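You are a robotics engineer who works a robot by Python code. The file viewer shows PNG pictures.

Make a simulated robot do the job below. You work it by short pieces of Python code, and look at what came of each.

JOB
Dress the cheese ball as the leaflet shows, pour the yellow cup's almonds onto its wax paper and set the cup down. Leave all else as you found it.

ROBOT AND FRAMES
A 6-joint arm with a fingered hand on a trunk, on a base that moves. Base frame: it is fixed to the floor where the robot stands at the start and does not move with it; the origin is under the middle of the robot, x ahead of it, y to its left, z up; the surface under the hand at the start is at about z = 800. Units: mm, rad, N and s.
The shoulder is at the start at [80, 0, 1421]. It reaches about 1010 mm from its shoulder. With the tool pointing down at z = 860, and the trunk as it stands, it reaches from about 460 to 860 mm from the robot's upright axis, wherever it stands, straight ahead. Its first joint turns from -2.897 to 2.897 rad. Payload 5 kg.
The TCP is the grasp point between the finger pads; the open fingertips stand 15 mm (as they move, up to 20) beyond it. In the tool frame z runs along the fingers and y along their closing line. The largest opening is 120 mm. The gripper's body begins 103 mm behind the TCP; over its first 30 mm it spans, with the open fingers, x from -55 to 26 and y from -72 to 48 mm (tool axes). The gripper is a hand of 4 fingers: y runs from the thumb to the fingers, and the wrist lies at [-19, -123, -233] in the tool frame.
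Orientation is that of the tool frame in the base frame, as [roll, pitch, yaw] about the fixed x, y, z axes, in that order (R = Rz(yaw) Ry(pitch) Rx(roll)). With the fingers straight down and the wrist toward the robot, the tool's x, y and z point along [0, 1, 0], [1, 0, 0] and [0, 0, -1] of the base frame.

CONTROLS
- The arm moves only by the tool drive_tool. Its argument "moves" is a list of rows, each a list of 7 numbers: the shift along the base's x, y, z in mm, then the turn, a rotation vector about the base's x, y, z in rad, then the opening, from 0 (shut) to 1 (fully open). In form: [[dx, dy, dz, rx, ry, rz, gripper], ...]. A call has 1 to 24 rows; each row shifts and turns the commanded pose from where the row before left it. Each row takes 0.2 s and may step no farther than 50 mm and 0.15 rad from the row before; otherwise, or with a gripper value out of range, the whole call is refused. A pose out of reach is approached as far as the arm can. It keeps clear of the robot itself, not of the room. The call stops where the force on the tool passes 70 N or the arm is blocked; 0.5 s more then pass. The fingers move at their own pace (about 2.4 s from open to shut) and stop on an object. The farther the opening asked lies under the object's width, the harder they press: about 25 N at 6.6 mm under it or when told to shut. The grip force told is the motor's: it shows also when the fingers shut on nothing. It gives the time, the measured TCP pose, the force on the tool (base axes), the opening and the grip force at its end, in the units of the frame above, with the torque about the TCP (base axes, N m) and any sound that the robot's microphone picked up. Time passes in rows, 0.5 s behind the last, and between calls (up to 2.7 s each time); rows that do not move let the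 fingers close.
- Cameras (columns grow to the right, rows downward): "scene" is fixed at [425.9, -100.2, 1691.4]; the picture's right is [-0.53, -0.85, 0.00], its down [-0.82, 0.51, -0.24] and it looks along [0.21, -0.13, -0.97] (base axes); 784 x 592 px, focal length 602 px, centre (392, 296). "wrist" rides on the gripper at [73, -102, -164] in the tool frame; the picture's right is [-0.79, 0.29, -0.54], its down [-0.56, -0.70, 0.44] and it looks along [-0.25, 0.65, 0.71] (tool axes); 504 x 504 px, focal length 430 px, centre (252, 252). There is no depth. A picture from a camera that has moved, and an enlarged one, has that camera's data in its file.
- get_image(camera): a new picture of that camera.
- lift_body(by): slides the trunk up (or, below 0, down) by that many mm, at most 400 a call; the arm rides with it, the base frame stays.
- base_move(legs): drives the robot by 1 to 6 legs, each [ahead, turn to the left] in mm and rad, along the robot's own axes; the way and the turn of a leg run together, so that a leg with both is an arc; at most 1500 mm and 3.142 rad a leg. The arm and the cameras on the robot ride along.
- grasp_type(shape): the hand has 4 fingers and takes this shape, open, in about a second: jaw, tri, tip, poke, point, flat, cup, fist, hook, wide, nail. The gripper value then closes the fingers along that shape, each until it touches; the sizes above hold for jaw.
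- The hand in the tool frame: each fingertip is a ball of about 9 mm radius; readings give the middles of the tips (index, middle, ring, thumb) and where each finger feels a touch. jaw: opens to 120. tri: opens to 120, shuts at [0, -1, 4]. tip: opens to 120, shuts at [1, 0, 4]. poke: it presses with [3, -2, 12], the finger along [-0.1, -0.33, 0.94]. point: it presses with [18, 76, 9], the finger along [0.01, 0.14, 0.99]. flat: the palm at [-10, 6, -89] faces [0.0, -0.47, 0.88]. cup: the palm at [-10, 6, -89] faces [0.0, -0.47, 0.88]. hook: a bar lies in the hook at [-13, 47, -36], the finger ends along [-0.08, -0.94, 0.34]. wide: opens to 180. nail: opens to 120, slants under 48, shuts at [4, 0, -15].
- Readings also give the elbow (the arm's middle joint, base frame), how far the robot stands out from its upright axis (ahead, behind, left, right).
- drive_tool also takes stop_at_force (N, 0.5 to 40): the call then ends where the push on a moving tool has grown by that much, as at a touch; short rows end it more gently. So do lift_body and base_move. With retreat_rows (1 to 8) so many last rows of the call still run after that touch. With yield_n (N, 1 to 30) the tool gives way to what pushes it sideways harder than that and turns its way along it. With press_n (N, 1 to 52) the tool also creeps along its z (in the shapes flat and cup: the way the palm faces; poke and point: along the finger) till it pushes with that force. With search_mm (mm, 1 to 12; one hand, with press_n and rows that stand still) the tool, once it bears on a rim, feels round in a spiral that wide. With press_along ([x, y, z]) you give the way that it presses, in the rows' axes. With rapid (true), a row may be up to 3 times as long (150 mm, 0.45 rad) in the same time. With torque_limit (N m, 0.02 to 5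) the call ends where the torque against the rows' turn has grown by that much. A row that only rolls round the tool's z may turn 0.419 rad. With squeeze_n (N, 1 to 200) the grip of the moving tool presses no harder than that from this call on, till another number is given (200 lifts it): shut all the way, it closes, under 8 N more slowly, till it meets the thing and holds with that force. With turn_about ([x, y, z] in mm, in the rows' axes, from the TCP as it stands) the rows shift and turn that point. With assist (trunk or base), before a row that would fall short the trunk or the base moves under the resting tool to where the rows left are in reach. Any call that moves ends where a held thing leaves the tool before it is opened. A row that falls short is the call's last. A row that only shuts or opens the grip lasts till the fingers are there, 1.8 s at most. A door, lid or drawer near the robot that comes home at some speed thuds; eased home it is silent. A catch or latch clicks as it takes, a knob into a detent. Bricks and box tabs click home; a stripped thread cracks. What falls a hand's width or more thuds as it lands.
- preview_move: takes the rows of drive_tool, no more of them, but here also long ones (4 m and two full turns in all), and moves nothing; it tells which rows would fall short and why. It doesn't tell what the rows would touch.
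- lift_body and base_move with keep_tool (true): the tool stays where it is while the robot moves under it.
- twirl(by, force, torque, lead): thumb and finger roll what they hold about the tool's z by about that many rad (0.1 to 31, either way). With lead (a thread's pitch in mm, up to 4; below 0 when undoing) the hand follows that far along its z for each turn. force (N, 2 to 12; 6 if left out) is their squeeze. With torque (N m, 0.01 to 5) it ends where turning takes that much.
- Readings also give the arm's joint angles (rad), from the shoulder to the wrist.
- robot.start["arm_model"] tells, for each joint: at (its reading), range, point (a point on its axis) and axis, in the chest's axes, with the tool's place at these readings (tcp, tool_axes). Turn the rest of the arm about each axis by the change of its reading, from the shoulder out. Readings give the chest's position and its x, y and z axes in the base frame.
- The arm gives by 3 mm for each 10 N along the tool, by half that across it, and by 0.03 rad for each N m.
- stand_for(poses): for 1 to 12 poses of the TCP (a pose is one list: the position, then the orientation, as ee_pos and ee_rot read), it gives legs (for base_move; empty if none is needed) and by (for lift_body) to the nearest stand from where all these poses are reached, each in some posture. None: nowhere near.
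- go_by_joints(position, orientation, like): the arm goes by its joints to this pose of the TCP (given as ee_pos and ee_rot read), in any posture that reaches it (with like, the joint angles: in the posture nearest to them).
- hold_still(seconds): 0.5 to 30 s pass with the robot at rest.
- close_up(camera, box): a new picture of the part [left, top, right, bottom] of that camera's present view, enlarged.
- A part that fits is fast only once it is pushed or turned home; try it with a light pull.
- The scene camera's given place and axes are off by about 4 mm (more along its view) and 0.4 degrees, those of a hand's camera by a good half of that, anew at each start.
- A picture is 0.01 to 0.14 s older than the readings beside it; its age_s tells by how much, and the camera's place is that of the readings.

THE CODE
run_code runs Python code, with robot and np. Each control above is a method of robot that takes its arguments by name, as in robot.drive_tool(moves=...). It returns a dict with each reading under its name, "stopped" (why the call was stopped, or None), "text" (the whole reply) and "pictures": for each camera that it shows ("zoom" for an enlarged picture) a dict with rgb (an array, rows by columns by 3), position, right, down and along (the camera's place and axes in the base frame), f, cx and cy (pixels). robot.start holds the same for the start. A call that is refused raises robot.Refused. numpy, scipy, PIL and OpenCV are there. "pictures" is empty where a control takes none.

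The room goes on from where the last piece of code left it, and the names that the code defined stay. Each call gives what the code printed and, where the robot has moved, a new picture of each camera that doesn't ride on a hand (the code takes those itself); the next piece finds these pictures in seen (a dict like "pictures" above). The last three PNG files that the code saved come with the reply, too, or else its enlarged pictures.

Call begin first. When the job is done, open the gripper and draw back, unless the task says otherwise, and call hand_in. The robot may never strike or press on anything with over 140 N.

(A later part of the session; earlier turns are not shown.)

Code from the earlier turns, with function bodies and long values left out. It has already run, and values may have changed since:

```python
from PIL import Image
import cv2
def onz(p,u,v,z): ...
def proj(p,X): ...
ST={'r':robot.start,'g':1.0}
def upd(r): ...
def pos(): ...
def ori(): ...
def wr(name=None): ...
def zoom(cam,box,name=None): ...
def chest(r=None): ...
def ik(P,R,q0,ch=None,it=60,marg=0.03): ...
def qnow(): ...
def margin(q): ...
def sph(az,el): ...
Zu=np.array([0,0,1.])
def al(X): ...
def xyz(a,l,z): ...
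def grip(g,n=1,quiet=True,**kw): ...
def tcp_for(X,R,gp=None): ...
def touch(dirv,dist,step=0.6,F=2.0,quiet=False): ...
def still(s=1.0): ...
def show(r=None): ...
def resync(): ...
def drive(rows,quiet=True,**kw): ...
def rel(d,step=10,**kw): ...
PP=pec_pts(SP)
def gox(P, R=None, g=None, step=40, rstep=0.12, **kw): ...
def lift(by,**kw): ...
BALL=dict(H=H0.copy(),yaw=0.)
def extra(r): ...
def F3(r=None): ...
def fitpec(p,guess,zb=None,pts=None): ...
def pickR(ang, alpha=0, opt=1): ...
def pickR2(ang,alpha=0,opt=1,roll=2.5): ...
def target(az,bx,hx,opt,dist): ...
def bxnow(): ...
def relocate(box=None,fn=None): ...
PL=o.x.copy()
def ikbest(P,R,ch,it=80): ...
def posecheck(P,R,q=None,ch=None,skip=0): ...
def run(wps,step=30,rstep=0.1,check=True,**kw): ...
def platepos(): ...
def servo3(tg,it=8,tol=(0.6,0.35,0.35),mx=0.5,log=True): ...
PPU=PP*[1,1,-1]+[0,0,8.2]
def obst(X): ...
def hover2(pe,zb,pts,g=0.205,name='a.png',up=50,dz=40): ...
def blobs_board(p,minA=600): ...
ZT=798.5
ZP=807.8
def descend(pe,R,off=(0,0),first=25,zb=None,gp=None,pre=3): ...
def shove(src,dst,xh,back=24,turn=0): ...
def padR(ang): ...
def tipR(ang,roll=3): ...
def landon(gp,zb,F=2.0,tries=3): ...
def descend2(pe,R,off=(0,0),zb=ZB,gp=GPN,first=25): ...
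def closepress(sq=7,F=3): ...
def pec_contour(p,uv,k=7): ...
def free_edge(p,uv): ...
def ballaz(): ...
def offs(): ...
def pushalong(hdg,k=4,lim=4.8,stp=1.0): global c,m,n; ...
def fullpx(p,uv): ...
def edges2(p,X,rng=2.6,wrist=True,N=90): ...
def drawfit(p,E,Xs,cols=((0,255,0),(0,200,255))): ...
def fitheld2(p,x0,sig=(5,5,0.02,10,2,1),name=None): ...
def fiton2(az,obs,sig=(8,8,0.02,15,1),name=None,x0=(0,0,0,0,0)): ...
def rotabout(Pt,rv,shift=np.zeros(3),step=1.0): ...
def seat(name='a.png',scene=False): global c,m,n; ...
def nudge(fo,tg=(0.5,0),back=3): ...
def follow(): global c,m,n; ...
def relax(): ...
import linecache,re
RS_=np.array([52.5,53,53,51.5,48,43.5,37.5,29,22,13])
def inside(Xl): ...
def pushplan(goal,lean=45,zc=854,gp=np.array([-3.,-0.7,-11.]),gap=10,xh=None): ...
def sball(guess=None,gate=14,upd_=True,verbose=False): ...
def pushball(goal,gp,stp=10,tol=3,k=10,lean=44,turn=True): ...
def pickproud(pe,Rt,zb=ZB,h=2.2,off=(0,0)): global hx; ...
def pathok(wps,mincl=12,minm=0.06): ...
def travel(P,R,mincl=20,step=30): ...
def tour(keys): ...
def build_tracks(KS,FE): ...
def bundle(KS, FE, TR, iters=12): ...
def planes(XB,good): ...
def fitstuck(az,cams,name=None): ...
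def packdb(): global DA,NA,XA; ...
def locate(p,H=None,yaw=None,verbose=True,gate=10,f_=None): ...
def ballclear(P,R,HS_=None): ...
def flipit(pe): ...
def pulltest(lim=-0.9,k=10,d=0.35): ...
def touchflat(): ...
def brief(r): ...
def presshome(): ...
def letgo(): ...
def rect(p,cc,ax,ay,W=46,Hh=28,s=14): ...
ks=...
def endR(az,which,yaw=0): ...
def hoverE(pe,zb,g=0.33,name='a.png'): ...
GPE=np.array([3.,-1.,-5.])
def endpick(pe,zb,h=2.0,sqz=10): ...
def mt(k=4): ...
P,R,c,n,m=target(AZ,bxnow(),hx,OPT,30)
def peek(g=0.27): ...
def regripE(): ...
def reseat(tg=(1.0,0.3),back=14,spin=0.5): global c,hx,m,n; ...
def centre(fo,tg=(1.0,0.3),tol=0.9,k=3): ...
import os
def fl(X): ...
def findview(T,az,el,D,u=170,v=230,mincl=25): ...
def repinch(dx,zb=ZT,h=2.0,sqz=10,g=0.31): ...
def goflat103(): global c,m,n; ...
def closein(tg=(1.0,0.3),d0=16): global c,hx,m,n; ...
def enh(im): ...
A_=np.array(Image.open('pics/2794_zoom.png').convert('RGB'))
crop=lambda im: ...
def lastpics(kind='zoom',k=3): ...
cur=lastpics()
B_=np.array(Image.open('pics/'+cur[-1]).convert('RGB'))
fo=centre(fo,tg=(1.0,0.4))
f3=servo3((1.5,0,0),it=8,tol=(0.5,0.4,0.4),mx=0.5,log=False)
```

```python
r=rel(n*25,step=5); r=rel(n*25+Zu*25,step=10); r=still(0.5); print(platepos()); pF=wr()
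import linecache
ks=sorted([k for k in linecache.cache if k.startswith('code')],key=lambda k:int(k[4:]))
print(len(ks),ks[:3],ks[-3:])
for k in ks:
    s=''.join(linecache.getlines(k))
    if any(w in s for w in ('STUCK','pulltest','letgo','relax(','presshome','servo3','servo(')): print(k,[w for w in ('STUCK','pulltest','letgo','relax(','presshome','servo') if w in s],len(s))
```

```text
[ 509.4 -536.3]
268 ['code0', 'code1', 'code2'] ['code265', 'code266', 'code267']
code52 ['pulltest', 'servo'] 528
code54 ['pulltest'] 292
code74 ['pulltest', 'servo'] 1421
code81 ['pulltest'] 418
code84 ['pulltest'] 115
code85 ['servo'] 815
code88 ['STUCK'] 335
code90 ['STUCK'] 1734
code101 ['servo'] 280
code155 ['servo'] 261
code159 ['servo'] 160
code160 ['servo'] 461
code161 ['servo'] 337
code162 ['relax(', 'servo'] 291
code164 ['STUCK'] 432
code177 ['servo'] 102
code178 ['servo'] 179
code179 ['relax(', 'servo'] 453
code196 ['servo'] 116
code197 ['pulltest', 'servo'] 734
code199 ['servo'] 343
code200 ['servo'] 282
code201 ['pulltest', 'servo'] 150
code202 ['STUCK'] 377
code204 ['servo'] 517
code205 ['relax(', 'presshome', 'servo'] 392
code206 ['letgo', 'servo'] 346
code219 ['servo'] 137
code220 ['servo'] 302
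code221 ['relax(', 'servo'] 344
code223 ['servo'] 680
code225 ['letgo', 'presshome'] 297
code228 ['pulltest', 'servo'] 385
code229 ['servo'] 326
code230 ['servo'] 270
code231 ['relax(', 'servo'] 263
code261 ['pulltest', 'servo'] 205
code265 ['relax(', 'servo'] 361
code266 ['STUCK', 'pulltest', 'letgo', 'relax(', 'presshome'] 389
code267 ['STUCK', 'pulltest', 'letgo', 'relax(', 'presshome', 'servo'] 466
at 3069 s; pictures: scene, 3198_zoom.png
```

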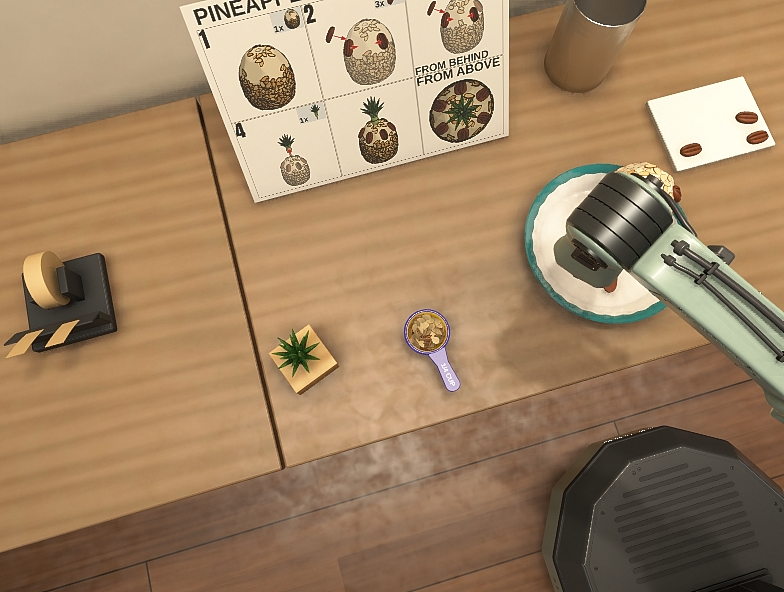

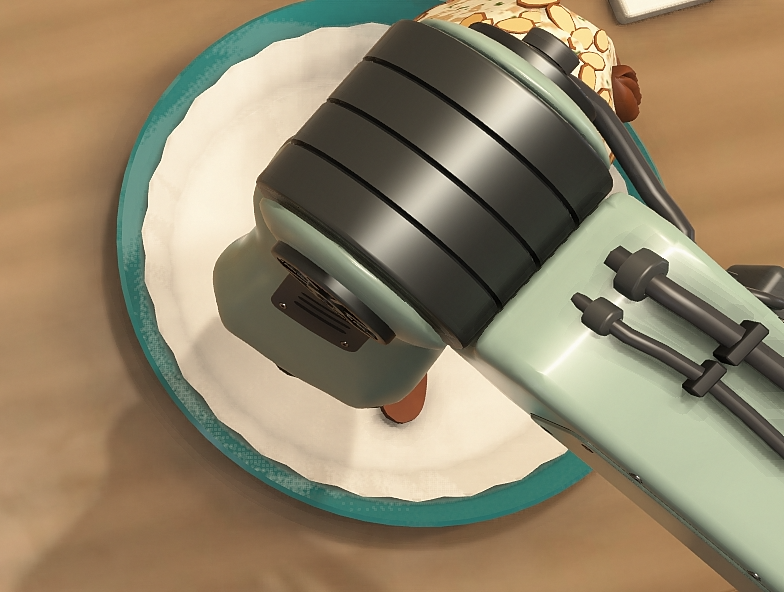

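```python
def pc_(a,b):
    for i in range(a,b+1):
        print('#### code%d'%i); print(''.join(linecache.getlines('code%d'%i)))
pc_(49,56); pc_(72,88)
```

```text
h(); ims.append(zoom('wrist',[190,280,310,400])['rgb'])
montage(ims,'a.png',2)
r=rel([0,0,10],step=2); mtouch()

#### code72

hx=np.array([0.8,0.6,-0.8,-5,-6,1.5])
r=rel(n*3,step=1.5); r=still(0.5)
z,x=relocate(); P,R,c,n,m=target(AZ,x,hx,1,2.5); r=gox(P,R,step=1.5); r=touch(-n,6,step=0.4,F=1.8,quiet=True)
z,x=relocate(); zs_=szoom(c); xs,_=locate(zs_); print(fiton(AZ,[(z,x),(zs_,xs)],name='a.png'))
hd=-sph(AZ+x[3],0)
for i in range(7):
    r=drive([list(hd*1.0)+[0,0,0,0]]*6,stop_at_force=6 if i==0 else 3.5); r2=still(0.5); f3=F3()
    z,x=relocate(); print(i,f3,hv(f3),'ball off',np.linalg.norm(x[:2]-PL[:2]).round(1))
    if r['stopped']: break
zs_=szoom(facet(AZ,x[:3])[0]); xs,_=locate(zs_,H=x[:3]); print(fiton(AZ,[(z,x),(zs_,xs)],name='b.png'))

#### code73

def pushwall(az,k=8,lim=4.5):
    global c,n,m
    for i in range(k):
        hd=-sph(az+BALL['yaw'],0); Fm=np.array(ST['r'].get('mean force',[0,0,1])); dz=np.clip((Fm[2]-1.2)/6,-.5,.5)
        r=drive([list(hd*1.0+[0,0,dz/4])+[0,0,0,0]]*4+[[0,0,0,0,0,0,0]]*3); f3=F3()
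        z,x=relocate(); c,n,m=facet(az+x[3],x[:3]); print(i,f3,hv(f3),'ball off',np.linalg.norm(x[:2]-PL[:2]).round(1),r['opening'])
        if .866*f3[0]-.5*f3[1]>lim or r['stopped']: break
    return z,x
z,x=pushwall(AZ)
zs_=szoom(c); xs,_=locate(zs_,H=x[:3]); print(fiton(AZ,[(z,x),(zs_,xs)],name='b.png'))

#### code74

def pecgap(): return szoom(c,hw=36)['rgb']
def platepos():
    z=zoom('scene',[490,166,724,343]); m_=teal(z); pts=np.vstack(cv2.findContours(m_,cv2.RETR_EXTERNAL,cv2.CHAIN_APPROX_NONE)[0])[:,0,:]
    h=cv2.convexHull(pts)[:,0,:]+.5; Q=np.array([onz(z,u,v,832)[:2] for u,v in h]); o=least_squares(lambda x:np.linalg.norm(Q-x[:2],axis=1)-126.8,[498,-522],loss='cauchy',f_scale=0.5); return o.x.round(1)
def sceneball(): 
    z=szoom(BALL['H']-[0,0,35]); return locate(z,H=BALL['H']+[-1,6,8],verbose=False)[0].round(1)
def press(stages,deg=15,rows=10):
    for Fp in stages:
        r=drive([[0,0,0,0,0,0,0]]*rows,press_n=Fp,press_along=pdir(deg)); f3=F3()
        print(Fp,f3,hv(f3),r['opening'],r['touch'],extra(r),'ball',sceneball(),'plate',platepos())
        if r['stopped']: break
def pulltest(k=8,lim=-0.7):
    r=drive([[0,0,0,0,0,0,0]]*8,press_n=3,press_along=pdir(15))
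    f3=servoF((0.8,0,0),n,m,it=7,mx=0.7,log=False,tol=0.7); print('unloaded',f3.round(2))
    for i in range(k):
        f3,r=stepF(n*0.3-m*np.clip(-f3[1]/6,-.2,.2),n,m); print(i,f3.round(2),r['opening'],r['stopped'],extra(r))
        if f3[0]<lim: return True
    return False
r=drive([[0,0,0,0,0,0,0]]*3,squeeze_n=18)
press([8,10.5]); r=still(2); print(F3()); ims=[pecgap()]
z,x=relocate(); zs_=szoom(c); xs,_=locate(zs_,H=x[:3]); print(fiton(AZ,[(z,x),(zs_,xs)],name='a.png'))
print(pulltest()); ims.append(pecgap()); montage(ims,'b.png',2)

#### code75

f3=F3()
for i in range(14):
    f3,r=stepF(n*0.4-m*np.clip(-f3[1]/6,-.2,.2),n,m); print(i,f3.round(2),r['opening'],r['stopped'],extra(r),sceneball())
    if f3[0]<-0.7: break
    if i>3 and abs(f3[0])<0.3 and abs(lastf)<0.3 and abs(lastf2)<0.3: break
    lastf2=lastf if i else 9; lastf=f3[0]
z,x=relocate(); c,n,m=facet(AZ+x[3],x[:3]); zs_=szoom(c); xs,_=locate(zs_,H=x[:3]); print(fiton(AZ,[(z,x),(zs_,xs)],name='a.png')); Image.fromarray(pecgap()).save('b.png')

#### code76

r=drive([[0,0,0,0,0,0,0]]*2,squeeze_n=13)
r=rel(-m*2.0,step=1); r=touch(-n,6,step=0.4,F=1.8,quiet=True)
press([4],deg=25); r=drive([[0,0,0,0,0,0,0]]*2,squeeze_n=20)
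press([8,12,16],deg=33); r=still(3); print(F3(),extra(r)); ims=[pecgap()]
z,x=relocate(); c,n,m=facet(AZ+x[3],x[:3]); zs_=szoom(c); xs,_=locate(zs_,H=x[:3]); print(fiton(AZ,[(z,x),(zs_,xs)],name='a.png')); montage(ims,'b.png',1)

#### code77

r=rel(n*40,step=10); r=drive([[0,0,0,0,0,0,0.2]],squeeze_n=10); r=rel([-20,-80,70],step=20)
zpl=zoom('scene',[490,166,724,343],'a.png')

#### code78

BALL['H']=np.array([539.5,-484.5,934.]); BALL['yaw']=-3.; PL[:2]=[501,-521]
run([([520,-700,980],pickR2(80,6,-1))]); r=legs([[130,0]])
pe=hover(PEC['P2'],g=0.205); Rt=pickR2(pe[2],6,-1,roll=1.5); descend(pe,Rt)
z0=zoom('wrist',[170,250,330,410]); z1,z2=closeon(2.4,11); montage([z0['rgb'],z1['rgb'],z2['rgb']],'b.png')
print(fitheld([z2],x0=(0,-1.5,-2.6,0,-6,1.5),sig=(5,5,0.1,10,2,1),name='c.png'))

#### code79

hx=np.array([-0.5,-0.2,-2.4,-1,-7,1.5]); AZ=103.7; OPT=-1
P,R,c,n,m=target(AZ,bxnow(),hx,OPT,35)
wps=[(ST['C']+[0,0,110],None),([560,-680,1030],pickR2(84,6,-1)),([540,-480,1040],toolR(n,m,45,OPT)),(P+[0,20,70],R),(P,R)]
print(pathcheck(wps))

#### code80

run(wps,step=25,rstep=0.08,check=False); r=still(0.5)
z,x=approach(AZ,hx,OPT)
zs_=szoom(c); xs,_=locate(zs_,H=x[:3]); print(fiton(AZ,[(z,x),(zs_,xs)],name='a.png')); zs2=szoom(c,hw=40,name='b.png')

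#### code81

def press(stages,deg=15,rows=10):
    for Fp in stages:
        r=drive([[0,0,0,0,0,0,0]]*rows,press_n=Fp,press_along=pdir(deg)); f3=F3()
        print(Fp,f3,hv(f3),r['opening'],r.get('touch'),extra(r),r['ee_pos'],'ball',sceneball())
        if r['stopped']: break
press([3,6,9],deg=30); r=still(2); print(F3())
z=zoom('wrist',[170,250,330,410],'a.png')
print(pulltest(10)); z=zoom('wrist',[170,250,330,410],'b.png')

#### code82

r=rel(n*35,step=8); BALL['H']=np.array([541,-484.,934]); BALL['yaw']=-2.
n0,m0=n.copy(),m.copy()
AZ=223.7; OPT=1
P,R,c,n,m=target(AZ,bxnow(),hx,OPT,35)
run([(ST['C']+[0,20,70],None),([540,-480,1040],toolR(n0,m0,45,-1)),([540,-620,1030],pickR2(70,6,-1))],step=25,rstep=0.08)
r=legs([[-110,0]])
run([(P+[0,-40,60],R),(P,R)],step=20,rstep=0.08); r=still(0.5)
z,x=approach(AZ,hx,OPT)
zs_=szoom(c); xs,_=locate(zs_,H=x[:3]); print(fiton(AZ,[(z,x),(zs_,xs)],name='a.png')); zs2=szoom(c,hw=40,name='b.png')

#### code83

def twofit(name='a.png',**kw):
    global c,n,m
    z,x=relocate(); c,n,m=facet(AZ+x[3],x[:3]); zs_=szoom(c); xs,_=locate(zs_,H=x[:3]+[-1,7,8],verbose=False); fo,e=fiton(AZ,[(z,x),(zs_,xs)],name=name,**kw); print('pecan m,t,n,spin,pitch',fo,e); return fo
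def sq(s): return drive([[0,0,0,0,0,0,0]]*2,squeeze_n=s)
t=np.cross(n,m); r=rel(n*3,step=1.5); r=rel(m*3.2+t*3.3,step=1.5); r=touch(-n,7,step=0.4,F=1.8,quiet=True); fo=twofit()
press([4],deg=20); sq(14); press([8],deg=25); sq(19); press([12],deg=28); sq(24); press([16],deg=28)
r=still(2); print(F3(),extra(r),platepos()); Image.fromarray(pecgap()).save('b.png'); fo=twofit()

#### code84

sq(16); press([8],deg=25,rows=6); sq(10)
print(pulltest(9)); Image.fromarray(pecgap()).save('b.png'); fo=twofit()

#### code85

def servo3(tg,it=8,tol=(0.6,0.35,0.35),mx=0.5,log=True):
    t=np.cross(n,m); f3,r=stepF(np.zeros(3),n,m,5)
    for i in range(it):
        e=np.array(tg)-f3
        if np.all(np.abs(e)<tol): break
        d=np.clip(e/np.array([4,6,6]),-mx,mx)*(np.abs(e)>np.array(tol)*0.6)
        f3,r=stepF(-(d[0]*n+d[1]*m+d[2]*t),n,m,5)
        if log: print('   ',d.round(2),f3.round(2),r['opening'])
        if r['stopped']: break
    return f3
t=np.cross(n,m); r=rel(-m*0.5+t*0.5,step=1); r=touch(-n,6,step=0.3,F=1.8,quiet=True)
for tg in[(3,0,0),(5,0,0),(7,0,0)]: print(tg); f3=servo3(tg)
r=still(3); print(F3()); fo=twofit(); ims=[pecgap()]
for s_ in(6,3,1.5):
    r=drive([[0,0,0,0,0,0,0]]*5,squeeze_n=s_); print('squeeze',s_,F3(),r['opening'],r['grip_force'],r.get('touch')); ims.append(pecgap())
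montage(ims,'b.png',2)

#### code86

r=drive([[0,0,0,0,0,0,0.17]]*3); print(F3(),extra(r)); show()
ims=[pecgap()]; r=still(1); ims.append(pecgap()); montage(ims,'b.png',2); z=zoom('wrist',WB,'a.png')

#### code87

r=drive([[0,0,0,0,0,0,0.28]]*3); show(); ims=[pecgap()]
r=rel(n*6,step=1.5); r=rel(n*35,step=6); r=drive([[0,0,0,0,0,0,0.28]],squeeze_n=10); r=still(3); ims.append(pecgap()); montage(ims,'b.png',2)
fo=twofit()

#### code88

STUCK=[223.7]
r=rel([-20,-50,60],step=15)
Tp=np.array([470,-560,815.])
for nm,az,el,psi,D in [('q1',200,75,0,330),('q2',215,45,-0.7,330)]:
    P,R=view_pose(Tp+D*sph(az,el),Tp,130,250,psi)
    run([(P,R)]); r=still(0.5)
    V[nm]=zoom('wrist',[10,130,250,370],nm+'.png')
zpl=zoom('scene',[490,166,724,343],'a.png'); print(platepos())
at 3069 s; pictures: none, as the robot has not moved
```

```python
PL[:2]=[509,-534]; z,x=relocate()
def findloose(p,zb=ZP):
    out=[]
    for cc,ct in blobs_board(p,minA=150):
        X=onz(p,cc[0],cc[1],zb+5)
        if np.linalg.norm(X[:2]-PL[:2])<100 and np.linalg.norm(X[:2]-BALL['H'][:2])>50: out.append((X.round(1),cc.round()))
    return out
p=wr('a.png'); L=findloose(p); print(L)
def fitloose(p,X,zb=ZP,pts=None):
    uv=proj(p,X); z=zoom('wrist',[np.clip(uv[0]-70,0,364),np.clip(uv[1]-70,0,364),np.clip(uv[0]-70,0,364)+140,np.clip(uv[1]-70,0,364)+140]); best=None
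    for a0 in range(0,180,30):
        pe,e=fitpec(z,[X[0],X[1],a0],zb,PPU if pts is None else pts)
        if best is None or e<best[1]: best=(pe,e)
    return best
pe,e=fitloose(p,min(L,key=lambda a:np.linalg.norm(a[0][:2]-[470,-505]))[0]); pe[2]%=180; print(pe,e)
for ang in (pe[2],pe[2]+15,pe[2]-15,pe[2]+30,pe[2]-30):
  for alpha in (0,7,14):
    R=pickR2(ang,alpha,1,1.5); P=tcp_for([pe[0],pe[1],ZP],R,GPE)
    q,ok=ik(P,R,qnow()); print(round(ang%360),alpha,ballclear(P,R),ok,round(margin(q),2),posecheck(P,R,q),q[1].round(2))
```

```text
locate [ 530.5 -584.7  932.2    8.8] inliers 2063 of 2310 med 0.22
[(array([ 455.8, -506.9,  812.8]), array([216., 184.]))]
[ 455.626 -506.492  136.94 ] 0.10926583868213882
137 0 (8, 'ringMCP') True 0.9 (1, 'palm', 'ball') 0.2
137 7 (13, 'ring') True 0.99 (6, 'tIP', 'plate') 0.14
137 14 (18, 'ring') True 1.09 (5, 'tIP', 'plate') 0.09
152 0 (7, 'palm') True 0.77 (-1, 'palm', 'ball') 0.29
152 7 (20, 'palm') True 0.85 (7, 'tIP', 'plate') 0.22
152 14 (29, 'ring') True 0.94 (6, 'tIP', 'plate') 0.15
122 0 (-3, 'ringMCP') True 1.04 (-8, 'ringMCP', 'ball') 0.12
122 7 (4, 'ring') True 1.11 (1, 'ring', 'ball') 0.08
122 14 (10, 'ring') True 1.11 (0, 'tIP', 'plate') 0.05
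167 0 (6, 'palm') True 0.64 (-2, 'palm', 'ball') 0.4
167 7 (17, 'tbase') True 0.7 (7, 'tIP', 'plate') 0.31
167 14 (28, 'tbase') True 0.78 (6, 'tIP', 'plate') 0.23
107 0 (-11, 'ringMCP') True 1.14 (-16, 'ringMCP', 'ball') 0.07
107 7 (-4, 'x16') True 1.11 (-6, 'ringMCP', 'ball') 0.05
107 14 (0, 'x16') True 1.1 (-3, 'tIP', 'plate') 0.04
at 3069 s; pictures: a.png
```

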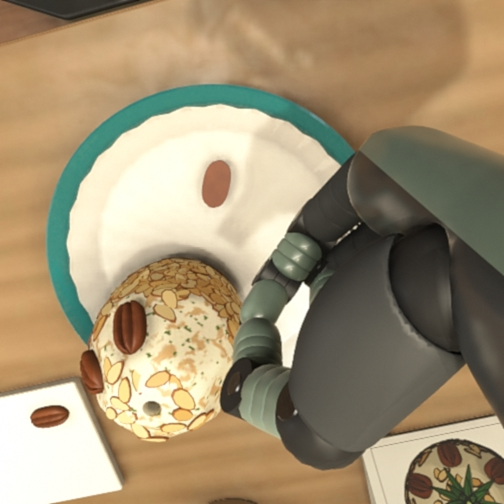

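```python
def pickfallen(pe,ang,alpha=7,zb=ZP,g=0.22,out=None):
    Rt=pickR2(ang,alpha,1,1.5); gpl=np.array([3.,-1.5,-15.5])+Rt.inv().apply([0,0,-10.5]); X=np.array([pe[0],pe[1],zb]); up=-Rt.apply([0,0,1])
    o=X-BALL['H']; o[2]=0; o/=np.linalg.norm(o); grip(g)
    run([(tcp_for(X+[0,0,95]+o*20,Rt,gpl),Rt),(tcp_for(X+up*40,Rt,gpl)+Rt.apply([-10,-10,0])*0,Rt)],step=12,rstep=0.08); r=still(0.5)
    r=gox(tcp_for(X+[0,0,13],Rt,gpl),Rt,step=6); r=still(0.5); z0=zoom('wrist',[170,250,330,410])
    r=gox(tcp_for(X+[0,0,4],Rt,gpl),Rt,step=1.2,stop_at_force=4); r=still(0.5)
    tz=landon(gpl,zb-1.5); z1=zoom('wrist',[170,250,330,410]); Image.fromarray(np.hstack([z0['rgb'],z1['rgb']])).save('a.png')
    print(fitpec(z1,pe,zb,PPU),pos()+ori().apply(gpl)); return tz
def shutdown_(sqz=6):
    r=drive([[0,0,0,0,0,0,ST['g']]]*3,press_n=2.5,press_along=[0,0,-1])
    r=drive([[0,0,0,0,0,0,0]]*7,squeeze_n=sqz,press_n=2.5,press_along=[0,0,-1]); r=still(0.5); show(); z1=zoom('wrist',[170,250,330,410])
    r=drive([[0,0,2.5,0,0,0,0.0]]*5); r=still(1); show(); z2=zoom('wrist',[170,250,330,410]); Image.fromarray(np.hstack([z1['rgb'],z2['rgb']])).save('b.png')
run([(ST['C']+sph(130,0)*30+[0,0,10],None)])
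tz=pickfallen(pe,141)
```

```text
wp [ 492. -489.  964.] ok True margin 0.21 minJ2 0.51 jump 0.04 (75, 'iDIP', 'ball') [-0.66  0.51  0.    1.27 -0.38 -1.79 -1.68]
 wp [ 447. -494.  898.] ok True margin 0.22 minJ2 0.11 jump 0.06 (51, 'ring', 'ball') [-0.22  0.11  0.    1.66  0.49 -1.29 -1.01]
 wp [ 456. -506.  843.] ok True margin 0.76 minJ2 0.12 jump 0.07 (17, 'ring', 'ball') [-0.2   0.14  0.    1.47  0.53 -1.16 -1.12]
[461.5, -507.7, 803.7] F [0.11, 0.32, 0.57] op 26.0 gf 0.1 (array([  4.1,  23.2, -15.5]), array([  3.5, -23.1, -16. ])) touch [[8.2, 17.3, -4.7], None, None, None] None
[460.9, -507.4, 803.5] F [0.3, 0.16, 0.27] op 26.5 gf 0.1 (array([  4. ,  21.9, -15.1]), array([  3.5, -23.1, -16. ])) touch None None
[460.7, -507.6, 803.5] F [-0.2, 0.36, 2.01] op 26.6 gf 0.0 (array([  3.3,  21.7, -14.8]), array([  3. , -23.7, -17. ])) touch [[7.8, 17.5, -4.8], None, None, None] None
tool point z 807.9551959681718
(array([ 459.616, -507.4  ,  137.115]), np.float64(0.2681569606162895)) [ 455.713 -505.998  807.955]
at 3091 s; pictures: scene, a.png
```

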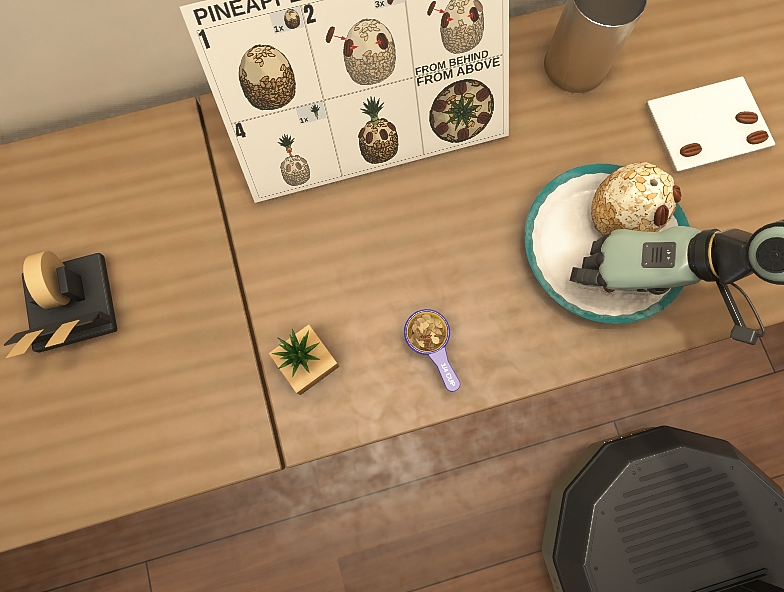

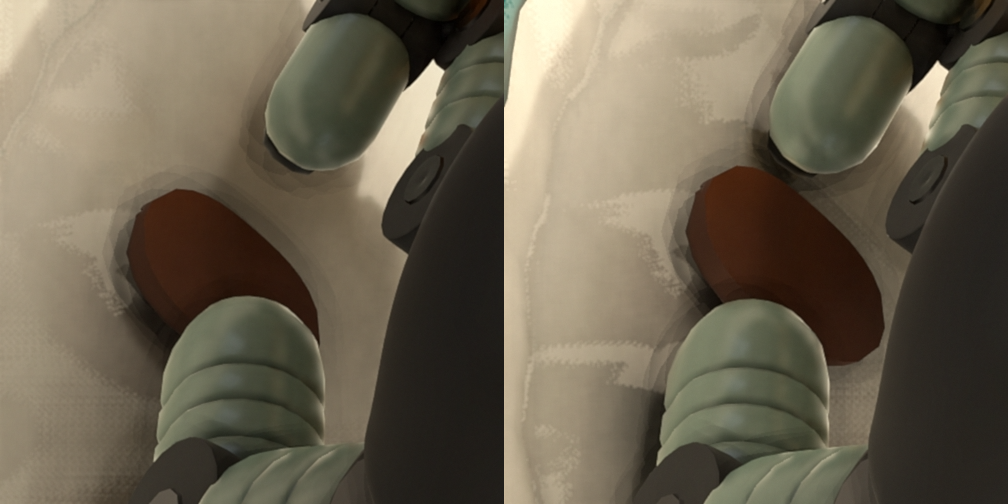

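```python
r=rel([0,0,1],step=1); r=rel(-sph(141,0)*2.5,step=1.5); shutdown_()
assert ST['r']['opening']>12 and ST['r']['grip_force']>4.5
def carryS3():
    r=gox(ST['C']+[0,0,25]+sph(143,0)*3,step=5); r=gox(ST['C']+[0,0,35]+sph(143,0)*12,step=6); r=still(0.5)
    run([(xyz(575,-325,885),pickR(115,5,1))],step=10,rstep=0.06)
    r=upd(robot.base_move(legs=[[-48-al(list(ST['r']['robot x, y, heading'][:2])+[0])[0],0]])); resync(); show()
    lift(1400-ST['r']['chest position'][2],keep_tool=True)
    Rs=pickR2(74,7,1,1.5)
    run([(xyz(525,-480,875),pickR(90,7,1)),(xyz(535,-560,850),Rs),(xyz(530,-770,830),Rs)],step=12,rstep=0.06); r=still(0.5); show()
    gp_=np.array([3.,-1.5,-5.5])
    r=gox(tcp_for(xyz(527,-770,ZT+8),Rs,gp_),Rs,step=4); r=touch([0,0,-1],14,step=0.6,F=1.8,quiet=True); r=still(0.5); tz=(pos()+ori().apply(gp_))[2]; print(tz)
    if tz>ZT+3: r=touch([0,0,-1],10,step=0.6,F=1.8,quiet=True)
    r=drive([[0,0,0,0,0,0,0.22]]*4); r=rel([0,0,14],step=4)
    return hover2([*xyz(527,-770,0)[:2],74],ZT,PPU,up=3,g=0.22)
pe=carryS3()
```

```text
[462.7, -509.2, 802.0] F [0.02, 0.39, 2.56] op 15.0 gf 5.7 (array([  5.3,  15.6, -15.6]), array([  3.4, -17.3, -16.4])) touch [[5.6, 10.1, -12.4], None, None, [3.5, -10.8, -14.8]] None
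[462.5, -508.8, 814.0] F [-0.05, -0.06, 0.02] op 14.4 gf 6.3 (array([  5.3,  15.6, -15.6]), array([  3.4, -17.3, -16.4])) touch [[4.4, 7.8, -13.7], None, None, [3.4, -9.2, -14.3]] None
 wp [ 461. -473.  885.] ok True margin 0.81 minJ2 0.09 jump 0.14 (34, 'ring', 'ball') [-0.38  0.09  0.    1.66  0.15 -1.12 -0.39]
[401.7, -456.2, 884.3] F [-0.5, -0.4, -0.5] op 13.7 gf 5.8 (array([  5.3,  15.6, -15.6]), array([  4.1, -18.1, -16.8])) touch [[4.9, 7.9, -14.7], None, None, [3.8, -10.4, -13.6]] None
chest z 1400.4 None
 wp [ 369. -608.  875.] ok True margin 0.58 minJ2 0.03 jump 0.04 (43, 'iPIP', 'ball') [-0.14  0.03  0.    1.99 -0.01 -1.37 -0.19]
 wp [ 356. -688.  850.] ok True margin 0.59 minJ2 0.01 jump 0.04 (46, 'iDIP', 'plate') [-0.01  0.01  0.    1.93 -0.11 -1.27 -0.04]
 wp [ 293. -888.  830.] ok True margin 0.64 minJ2 0.01 jump 0.06 (42, 'tIP', 'table') [ 0.51  0.11  0.    1.75  0.24 -1.22 -0.56]
[293.3, -889.3, 832.5] F [-0.38, 0.14, -0.21] op 13.9 gf 6.3 (array([  5.3,  15.1, -15.2]), array([  2.6, -19.1, -16.9])) touch [[4.5, 8.4, -14.0], None, None, [4.2, -11.2, -13.9]] None
800.4521202639485
 wp [ 277. -906.  837.] ok True margin 0.67 minJ2 0.14 jump 0.09 (37, 'tIP', 'table') [ 0.61  0.17  0.    1.7   0.36 -1.33 -0.6 ]
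 wp [ 277. -906.  834.] ok True margin 0.68 minJ2 0.17 jump 0.01 (47, 'iDIP', 'table') [ 0.61  0.17  0.    1.69  0.36 -1.33 -0.6 ]
pecan [ 293.22  -887.712   69.33 ] 0.3228239304004709
at 3127 s; pictures: scene, b.png, a.png
```

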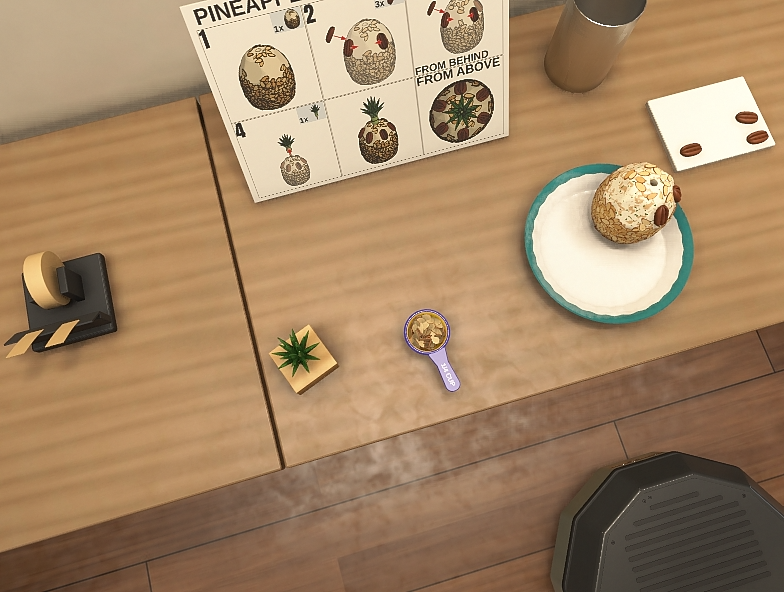

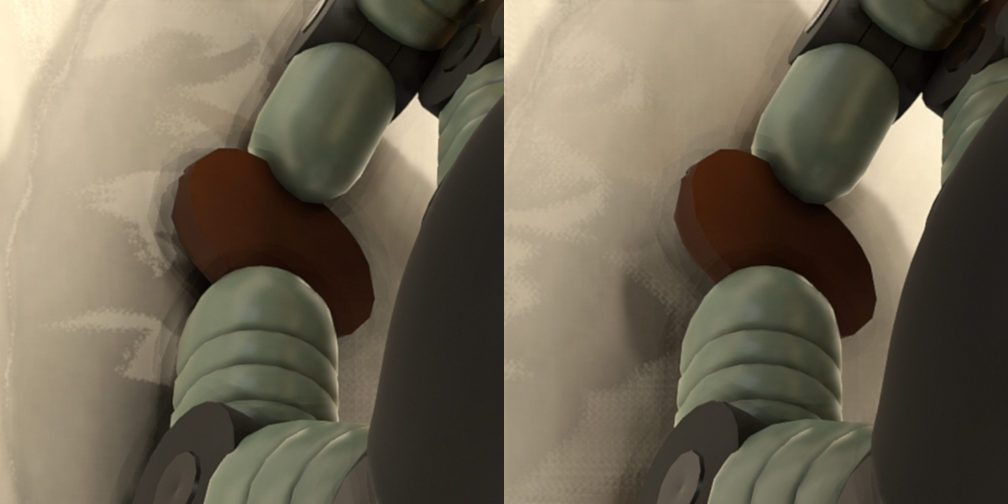

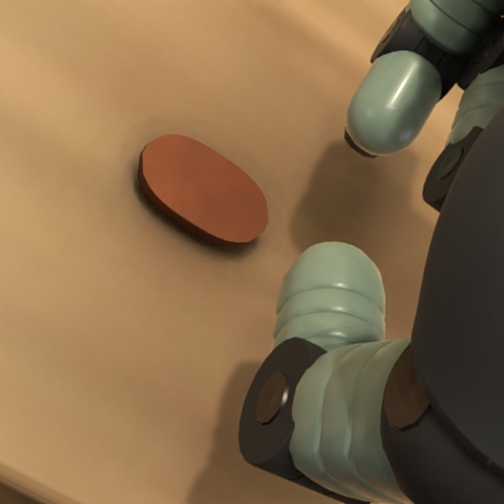

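```python
w=flipit(pe); peF,e=fitpec(zoom('wrist',[60,290,180,410],'b.png'),[*onz(w,117,352,ZT+4)[:2],74],ZT,PP); print(peF,e)
```

```text
[292.7, -891.5, 794.4] F [-0.14, -0.03, 0.36] op 26.9 gf 0.0 (array([  3.9,  22.6, -13.3]), array([  2.8, -23.4, -16.4])) touch [None, None, None, [-3.6, -22.9, -7.2]] None
[292.9, -892.0, 794.9] F [-0.12, 0.02, 0.69] op 26.6 gf 0.0 (array([  3.9,  22.6, -13.3]), array([  3.3, -23.7, -16.3])) touch [None, None, None, [-1.7, -16.7, -5.8]] None
[292.3, -891.6, 794.4] F [0.37, 0.81, 1.38] op 26.9 gf 0.1 (array([  3.9,  22.6, -13.3]), array([  1.8, -22.8, -17.3])) touch [None, None, None, [-3.0, -22.3, -7.5]] None
tool point z 800.1237877865148
[292.2, -891.7, 794.5] F [0.22, -0.01, 0.5] op 14.0 gf 6.8 (array([  4.7,  14.5, -14.8]), array([  2.5, -18.4, -17.4])) touch [[4.3, 7.8, -14.6], None, None, [4.0, -10.6, -14.1]] None
[292.2, -891.7, 794.6] F [0.09, -0.22, 0.51] op 12.5 gf 5.8 (array([  5.6,  15.5, -14. ]), array([  2.5, -18.4, -17.4])) touch [[3.4, 8.6, -13.2], None, None, [4.0, -10.4, -14.5]] None
[292.5, -892.8, 803.8] F [-0.15, 0.2, -0.21] op 12.5 gf 5.7 (array([  5.6,  15.5, -14. ]), array([  2.5, -18.4, -17.4])) touch [[3.9, 8.6, -13.8], None, None, [3.5, -10.9, -14.2]] None
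 wp [ 292. -891.  849.] ok True margin 0.67 minJ2 0.16 jump 0.06 (39, 'tIP', 'table') [ 0.6   0.17  0.    1.72  0.41 -1.33 -0.47]
 wp [ 269. -909.  882.] ok True margin 0.64 minJ2 0.07 jump 0.08 (67, 'tIP', 'table') [ 0.42  0.07  0.    1.93 -0.07 -1.23 -0.57]
 wp [ 274. -894.  884.] ok True margin 0.63 minJ2 -0.06 jump 0.15 (17, 'cam', 'table') [-0.02 -0.04  0.    1.51 -1.58 -0.94  0.13]
 wp [ 274. -894.  832.] ok True margin 1.06 minJ2 -0.03 jump 0.07 (10, 'cam', 'table') [-0.02  0.    0.    1.31 -1.69 -0.95  0.33]
[273.6, -894.8, 833.1] F [-0.01, 0.09, -0.35] op 12.4 gf 6.1 (array([  5.1,  14.1, -14. ]), array([  2.6, -19.1, -15.5])) touch [[4.5, 8.3, -14.1], None, None, [4.0, -10.8, -13.3]] None
[275.2, -893.5, 823.4] F [0.09, 0.22, 1.33] op 12.4 gf 6.2 (array([  5.1,  14.1, -14. ]), array([  2.6, -19.1, -15.5])) touch [[3.5, 8.5, -14.0], None, None, [2.5, -11.3, -13.3]] None
[ 277.011 -881.879  799.132]
[276.4, -881.2, 818.5] F [-1.0, -1.1, 4.1] op 10.2 gf 3.1 (array([  5.2,  13. , -14.7]), array([  3. , -17.9, -16.6])) touch [[4.8, 7.0, -9.4], None, None, [3.3, -12.0, -7.1]] None
 wp [ 276. -882.  878.] ok True margin 1.02 minJ2 -0.03 jump 0.09 (11, 'cam', 'table') [-0.06 -0.03  0.    1.49 -1.58 -0.98  0.15]
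 wp [ 271. -897.  885.] ok True margin 0.54 minJ2 -0.06 jump 0.15 (24, 'cam', 'table') [ 0.6   0.18  0.    1.84  0.35 -1.47 -0.54]
[ 282.715 -862.017   77.708] 0.17809802730997082
at 3174 s; pictures: scene, a.png, b.png
```

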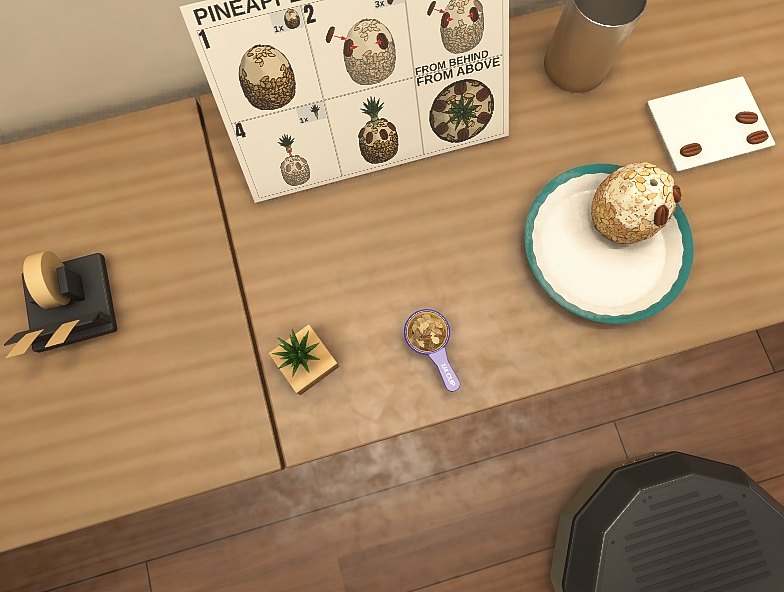

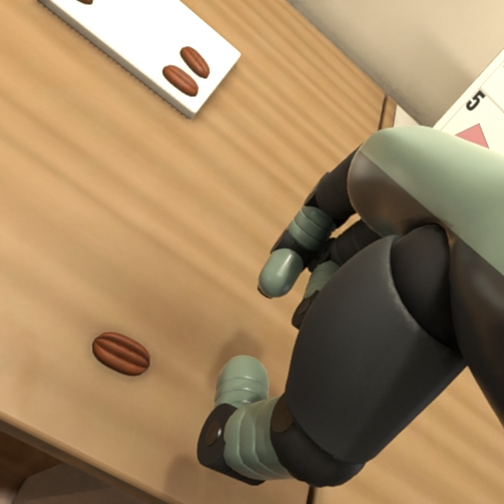

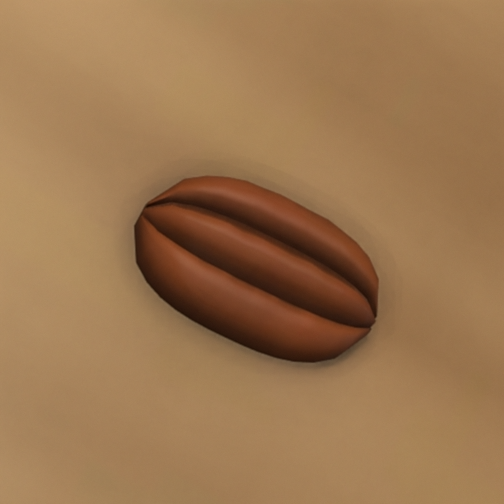

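```python
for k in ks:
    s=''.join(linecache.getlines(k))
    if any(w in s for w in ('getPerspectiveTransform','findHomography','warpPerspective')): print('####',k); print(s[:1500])
print(PP.min(0),PP.max(0))
for mm in (0,4,8,11,14,16,17.5):
    s=np.abs(np.abs(PP[:,0])-mm)<1.2; print(mm,PP[s,2].max().round(1) if s.any() else None,PP[s,1].max().round(1) if s.any() else None)
zA=zoom('scene',[400,55,531,154],'a.png'); zB=zoom('scene',[315,80,446,179],'b.png')
```

```text
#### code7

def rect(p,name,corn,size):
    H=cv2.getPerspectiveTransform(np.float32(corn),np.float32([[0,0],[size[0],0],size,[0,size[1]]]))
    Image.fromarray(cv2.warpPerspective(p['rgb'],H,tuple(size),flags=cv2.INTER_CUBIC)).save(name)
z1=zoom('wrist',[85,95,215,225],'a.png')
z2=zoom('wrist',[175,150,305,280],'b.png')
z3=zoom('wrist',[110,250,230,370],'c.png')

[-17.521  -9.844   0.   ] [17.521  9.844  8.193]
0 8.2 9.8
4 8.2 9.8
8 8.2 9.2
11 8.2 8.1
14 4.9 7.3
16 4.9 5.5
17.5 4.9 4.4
at 3174 s; pictures: a.png, b.png
```

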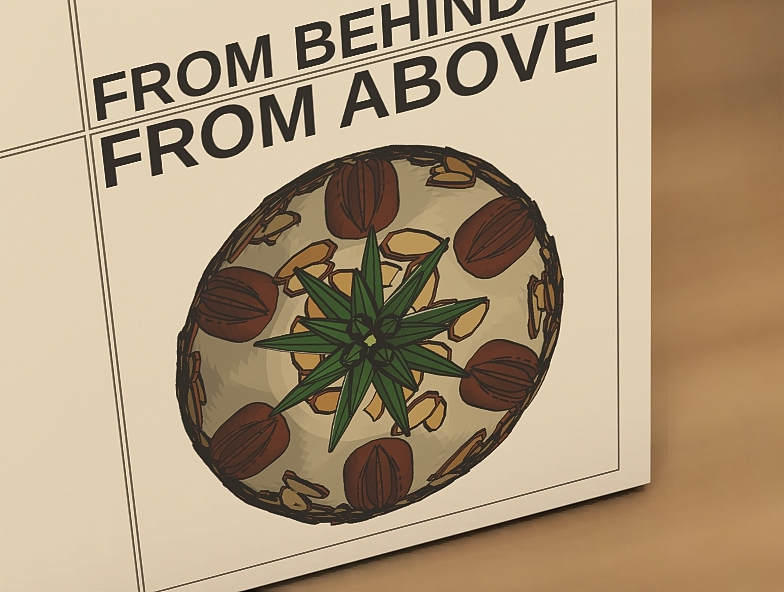

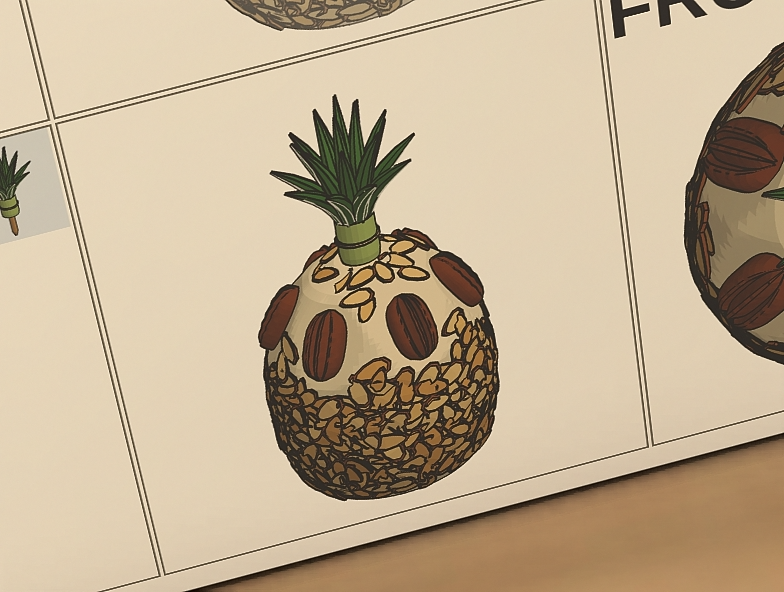

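```python
corn=np.float32([[91,134.5],[615.5,1],[618.5,470],[146.5,592.5]])
Hh=cv2.getPerspectiveTransform(corn,np.float32([[0,0],[900,0],[900,900],[0,900]]))
im=cv2.warpPerspective(zA['rgb'],Hh,(900,900),flags=cv2.INTER_CUBIC)
g=cv2.cvtColor(im,cv2.COLOR_RGB2GRAY); mk=(g<90).astype(np.uint8); mk[:130]=0; mk[-15:]=0; mk[:,:15]=0; mk[:,-15:]=0
ct=max(cv2.findContours(cv2.morphologyEx(mk,cv2.MORPH_CLOSE,np.ones((7,7),np.uint8)),cv2.RETR_EXTERNAL,cv2.CHAIN_APPROX_NONE)[0],key=cv2.contourArea); el=cv2.fitEllipse(ct); print(el)
ax=el[1] if abs(el[2]-90)>45 else el[1][::-1]; asp=ax[1]/ax[0]; print(asp)
Hs=np.diag([asp,1,1])@Hh; imA=cv2.warpPerspective(zA['rgb'],Hs,(int(900*asp),900),flags=cv2.INTER_CUBIC); Image.fromarray(imA).save('a.png'); cen=np.array([el[0][0]*asp,el[0][1]]); Rpx=ax[1]/2; print(cen,Rpx,max(RS_))
```

```text
((447.72198486328125, 507.0043640136719), (701.6275024414062, 716.5732421875), 11.918457984924316)
1.0213015306470856
[457.259 507.004] 358.28662109375 53.0
at 3174 s; pictures: a.png
```

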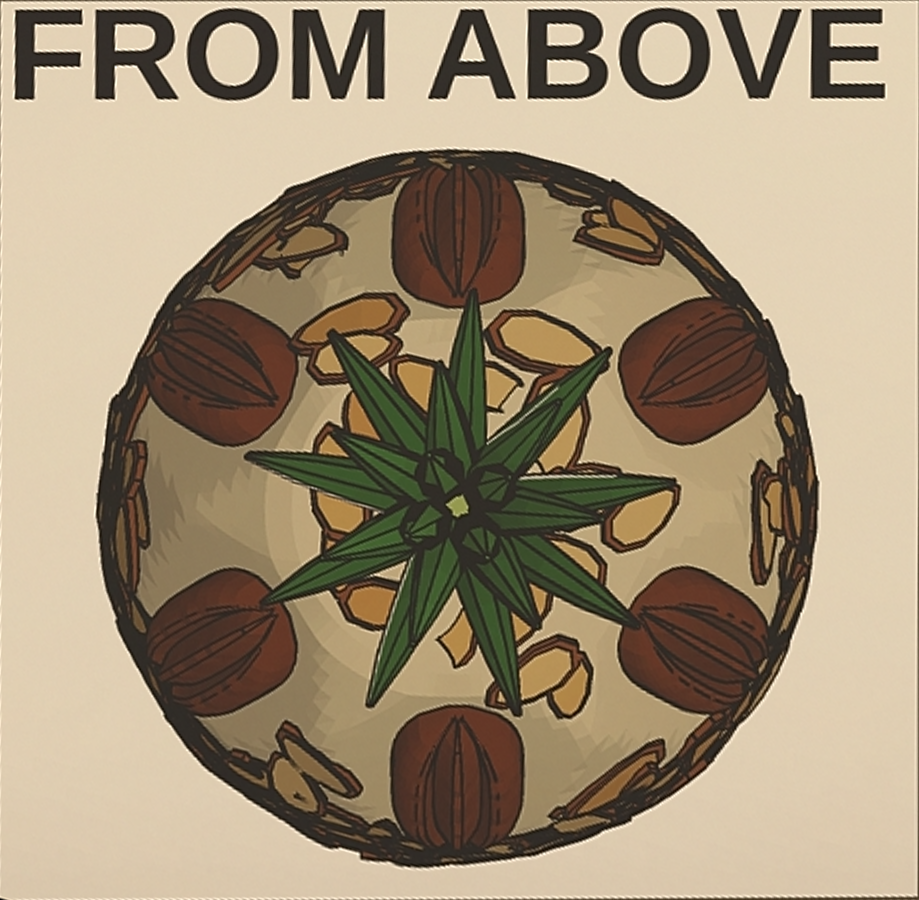

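```python
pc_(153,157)
print(sball())
hxs=np.array([1.5,-0.3,-2.5,0,-7,1.5])
for opt in (1,-1):
    P,R,c,n,m=target(163.7,bxnow(),hxs,opt,0); q=ikbest(P,R,chest()); print(opt,P.round(),q,None if q is None else (margin(q),posecheck(P,R,q)),ballclear(P,R))
```

```text
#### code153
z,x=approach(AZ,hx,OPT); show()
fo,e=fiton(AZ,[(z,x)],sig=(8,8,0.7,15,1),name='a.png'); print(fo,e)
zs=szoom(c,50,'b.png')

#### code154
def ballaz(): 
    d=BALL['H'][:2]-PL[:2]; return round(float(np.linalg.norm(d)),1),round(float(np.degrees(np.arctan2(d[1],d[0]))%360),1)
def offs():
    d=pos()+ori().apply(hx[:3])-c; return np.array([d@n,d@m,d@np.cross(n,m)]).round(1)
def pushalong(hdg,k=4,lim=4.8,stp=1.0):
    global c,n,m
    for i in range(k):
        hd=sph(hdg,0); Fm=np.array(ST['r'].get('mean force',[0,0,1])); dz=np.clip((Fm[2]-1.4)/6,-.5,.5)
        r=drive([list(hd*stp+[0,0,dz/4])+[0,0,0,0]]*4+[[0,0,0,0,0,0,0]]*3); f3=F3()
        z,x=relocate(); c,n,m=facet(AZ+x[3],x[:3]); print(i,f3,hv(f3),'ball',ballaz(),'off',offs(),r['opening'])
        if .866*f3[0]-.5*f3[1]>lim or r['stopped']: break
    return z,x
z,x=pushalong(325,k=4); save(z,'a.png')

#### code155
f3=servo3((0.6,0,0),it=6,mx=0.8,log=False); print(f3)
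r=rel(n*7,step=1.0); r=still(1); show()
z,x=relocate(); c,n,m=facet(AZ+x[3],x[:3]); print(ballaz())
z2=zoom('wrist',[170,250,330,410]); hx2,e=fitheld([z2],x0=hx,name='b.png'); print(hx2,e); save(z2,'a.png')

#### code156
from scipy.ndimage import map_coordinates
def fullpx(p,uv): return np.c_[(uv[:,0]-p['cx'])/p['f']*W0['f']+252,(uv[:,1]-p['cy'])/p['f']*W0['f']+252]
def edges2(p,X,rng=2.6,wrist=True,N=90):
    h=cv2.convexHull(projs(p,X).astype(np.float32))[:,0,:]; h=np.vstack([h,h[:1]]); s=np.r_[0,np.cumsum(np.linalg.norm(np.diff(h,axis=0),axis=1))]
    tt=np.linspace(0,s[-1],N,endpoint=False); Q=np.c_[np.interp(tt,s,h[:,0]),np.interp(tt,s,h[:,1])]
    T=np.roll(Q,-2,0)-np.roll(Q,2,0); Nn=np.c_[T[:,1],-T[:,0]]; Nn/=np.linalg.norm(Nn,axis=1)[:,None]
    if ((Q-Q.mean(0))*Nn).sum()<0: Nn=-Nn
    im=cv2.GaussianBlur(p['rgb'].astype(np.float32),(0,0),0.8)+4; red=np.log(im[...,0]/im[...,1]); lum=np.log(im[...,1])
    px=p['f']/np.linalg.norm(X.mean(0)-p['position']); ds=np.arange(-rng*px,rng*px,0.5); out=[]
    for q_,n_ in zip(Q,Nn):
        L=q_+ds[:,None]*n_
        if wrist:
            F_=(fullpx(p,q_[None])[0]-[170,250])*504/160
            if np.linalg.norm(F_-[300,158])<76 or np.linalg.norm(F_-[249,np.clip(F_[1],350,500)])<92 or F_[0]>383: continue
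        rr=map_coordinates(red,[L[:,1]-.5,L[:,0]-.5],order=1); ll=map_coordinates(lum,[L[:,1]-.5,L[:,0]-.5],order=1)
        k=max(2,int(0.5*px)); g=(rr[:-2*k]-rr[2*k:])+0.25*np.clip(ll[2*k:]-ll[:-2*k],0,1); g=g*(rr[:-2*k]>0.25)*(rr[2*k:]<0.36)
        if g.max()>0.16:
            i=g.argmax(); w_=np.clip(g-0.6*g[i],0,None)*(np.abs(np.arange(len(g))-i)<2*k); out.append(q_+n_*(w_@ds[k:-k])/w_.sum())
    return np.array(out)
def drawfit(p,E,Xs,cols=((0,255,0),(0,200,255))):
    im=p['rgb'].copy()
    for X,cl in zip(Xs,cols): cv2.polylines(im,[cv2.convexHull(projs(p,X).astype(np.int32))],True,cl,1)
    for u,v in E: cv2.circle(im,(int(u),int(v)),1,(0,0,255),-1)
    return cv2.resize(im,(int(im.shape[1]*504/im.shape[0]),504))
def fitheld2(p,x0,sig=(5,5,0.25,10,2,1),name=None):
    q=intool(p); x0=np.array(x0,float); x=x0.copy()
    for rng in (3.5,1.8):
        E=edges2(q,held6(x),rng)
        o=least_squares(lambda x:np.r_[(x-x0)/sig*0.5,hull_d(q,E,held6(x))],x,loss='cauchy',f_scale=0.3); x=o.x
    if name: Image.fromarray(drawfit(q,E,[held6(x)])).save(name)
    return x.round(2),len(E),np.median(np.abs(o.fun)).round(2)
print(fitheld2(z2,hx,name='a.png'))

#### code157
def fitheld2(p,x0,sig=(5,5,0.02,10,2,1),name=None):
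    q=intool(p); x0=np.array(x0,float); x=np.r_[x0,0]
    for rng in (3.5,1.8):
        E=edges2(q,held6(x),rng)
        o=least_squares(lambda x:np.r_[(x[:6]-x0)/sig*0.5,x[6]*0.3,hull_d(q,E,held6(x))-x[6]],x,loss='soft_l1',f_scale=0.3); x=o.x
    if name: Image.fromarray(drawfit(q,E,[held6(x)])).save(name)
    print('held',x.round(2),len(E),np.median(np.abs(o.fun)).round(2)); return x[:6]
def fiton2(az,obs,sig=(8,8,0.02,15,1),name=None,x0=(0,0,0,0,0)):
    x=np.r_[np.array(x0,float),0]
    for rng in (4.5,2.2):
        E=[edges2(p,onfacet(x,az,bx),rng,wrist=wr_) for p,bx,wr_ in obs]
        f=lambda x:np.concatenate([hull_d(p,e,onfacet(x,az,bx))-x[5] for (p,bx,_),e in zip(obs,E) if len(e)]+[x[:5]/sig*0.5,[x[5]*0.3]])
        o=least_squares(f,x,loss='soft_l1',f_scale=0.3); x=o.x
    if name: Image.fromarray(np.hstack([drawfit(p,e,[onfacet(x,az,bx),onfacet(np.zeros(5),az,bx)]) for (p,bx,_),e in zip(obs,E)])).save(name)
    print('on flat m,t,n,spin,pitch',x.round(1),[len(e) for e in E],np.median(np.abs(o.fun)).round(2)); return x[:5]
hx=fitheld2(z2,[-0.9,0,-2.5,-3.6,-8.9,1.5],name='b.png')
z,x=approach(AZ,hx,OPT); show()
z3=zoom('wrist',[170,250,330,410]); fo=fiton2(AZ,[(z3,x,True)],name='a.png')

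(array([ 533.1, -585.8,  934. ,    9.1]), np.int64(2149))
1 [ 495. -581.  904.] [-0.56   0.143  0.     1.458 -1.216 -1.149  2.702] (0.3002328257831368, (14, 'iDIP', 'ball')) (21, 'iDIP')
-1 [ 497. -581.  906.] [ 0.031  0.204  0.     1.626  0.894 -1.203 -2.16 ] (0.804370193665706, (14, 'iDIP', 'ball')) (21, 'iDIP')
at 3174 s; pictures: 3291_zoom.png
```

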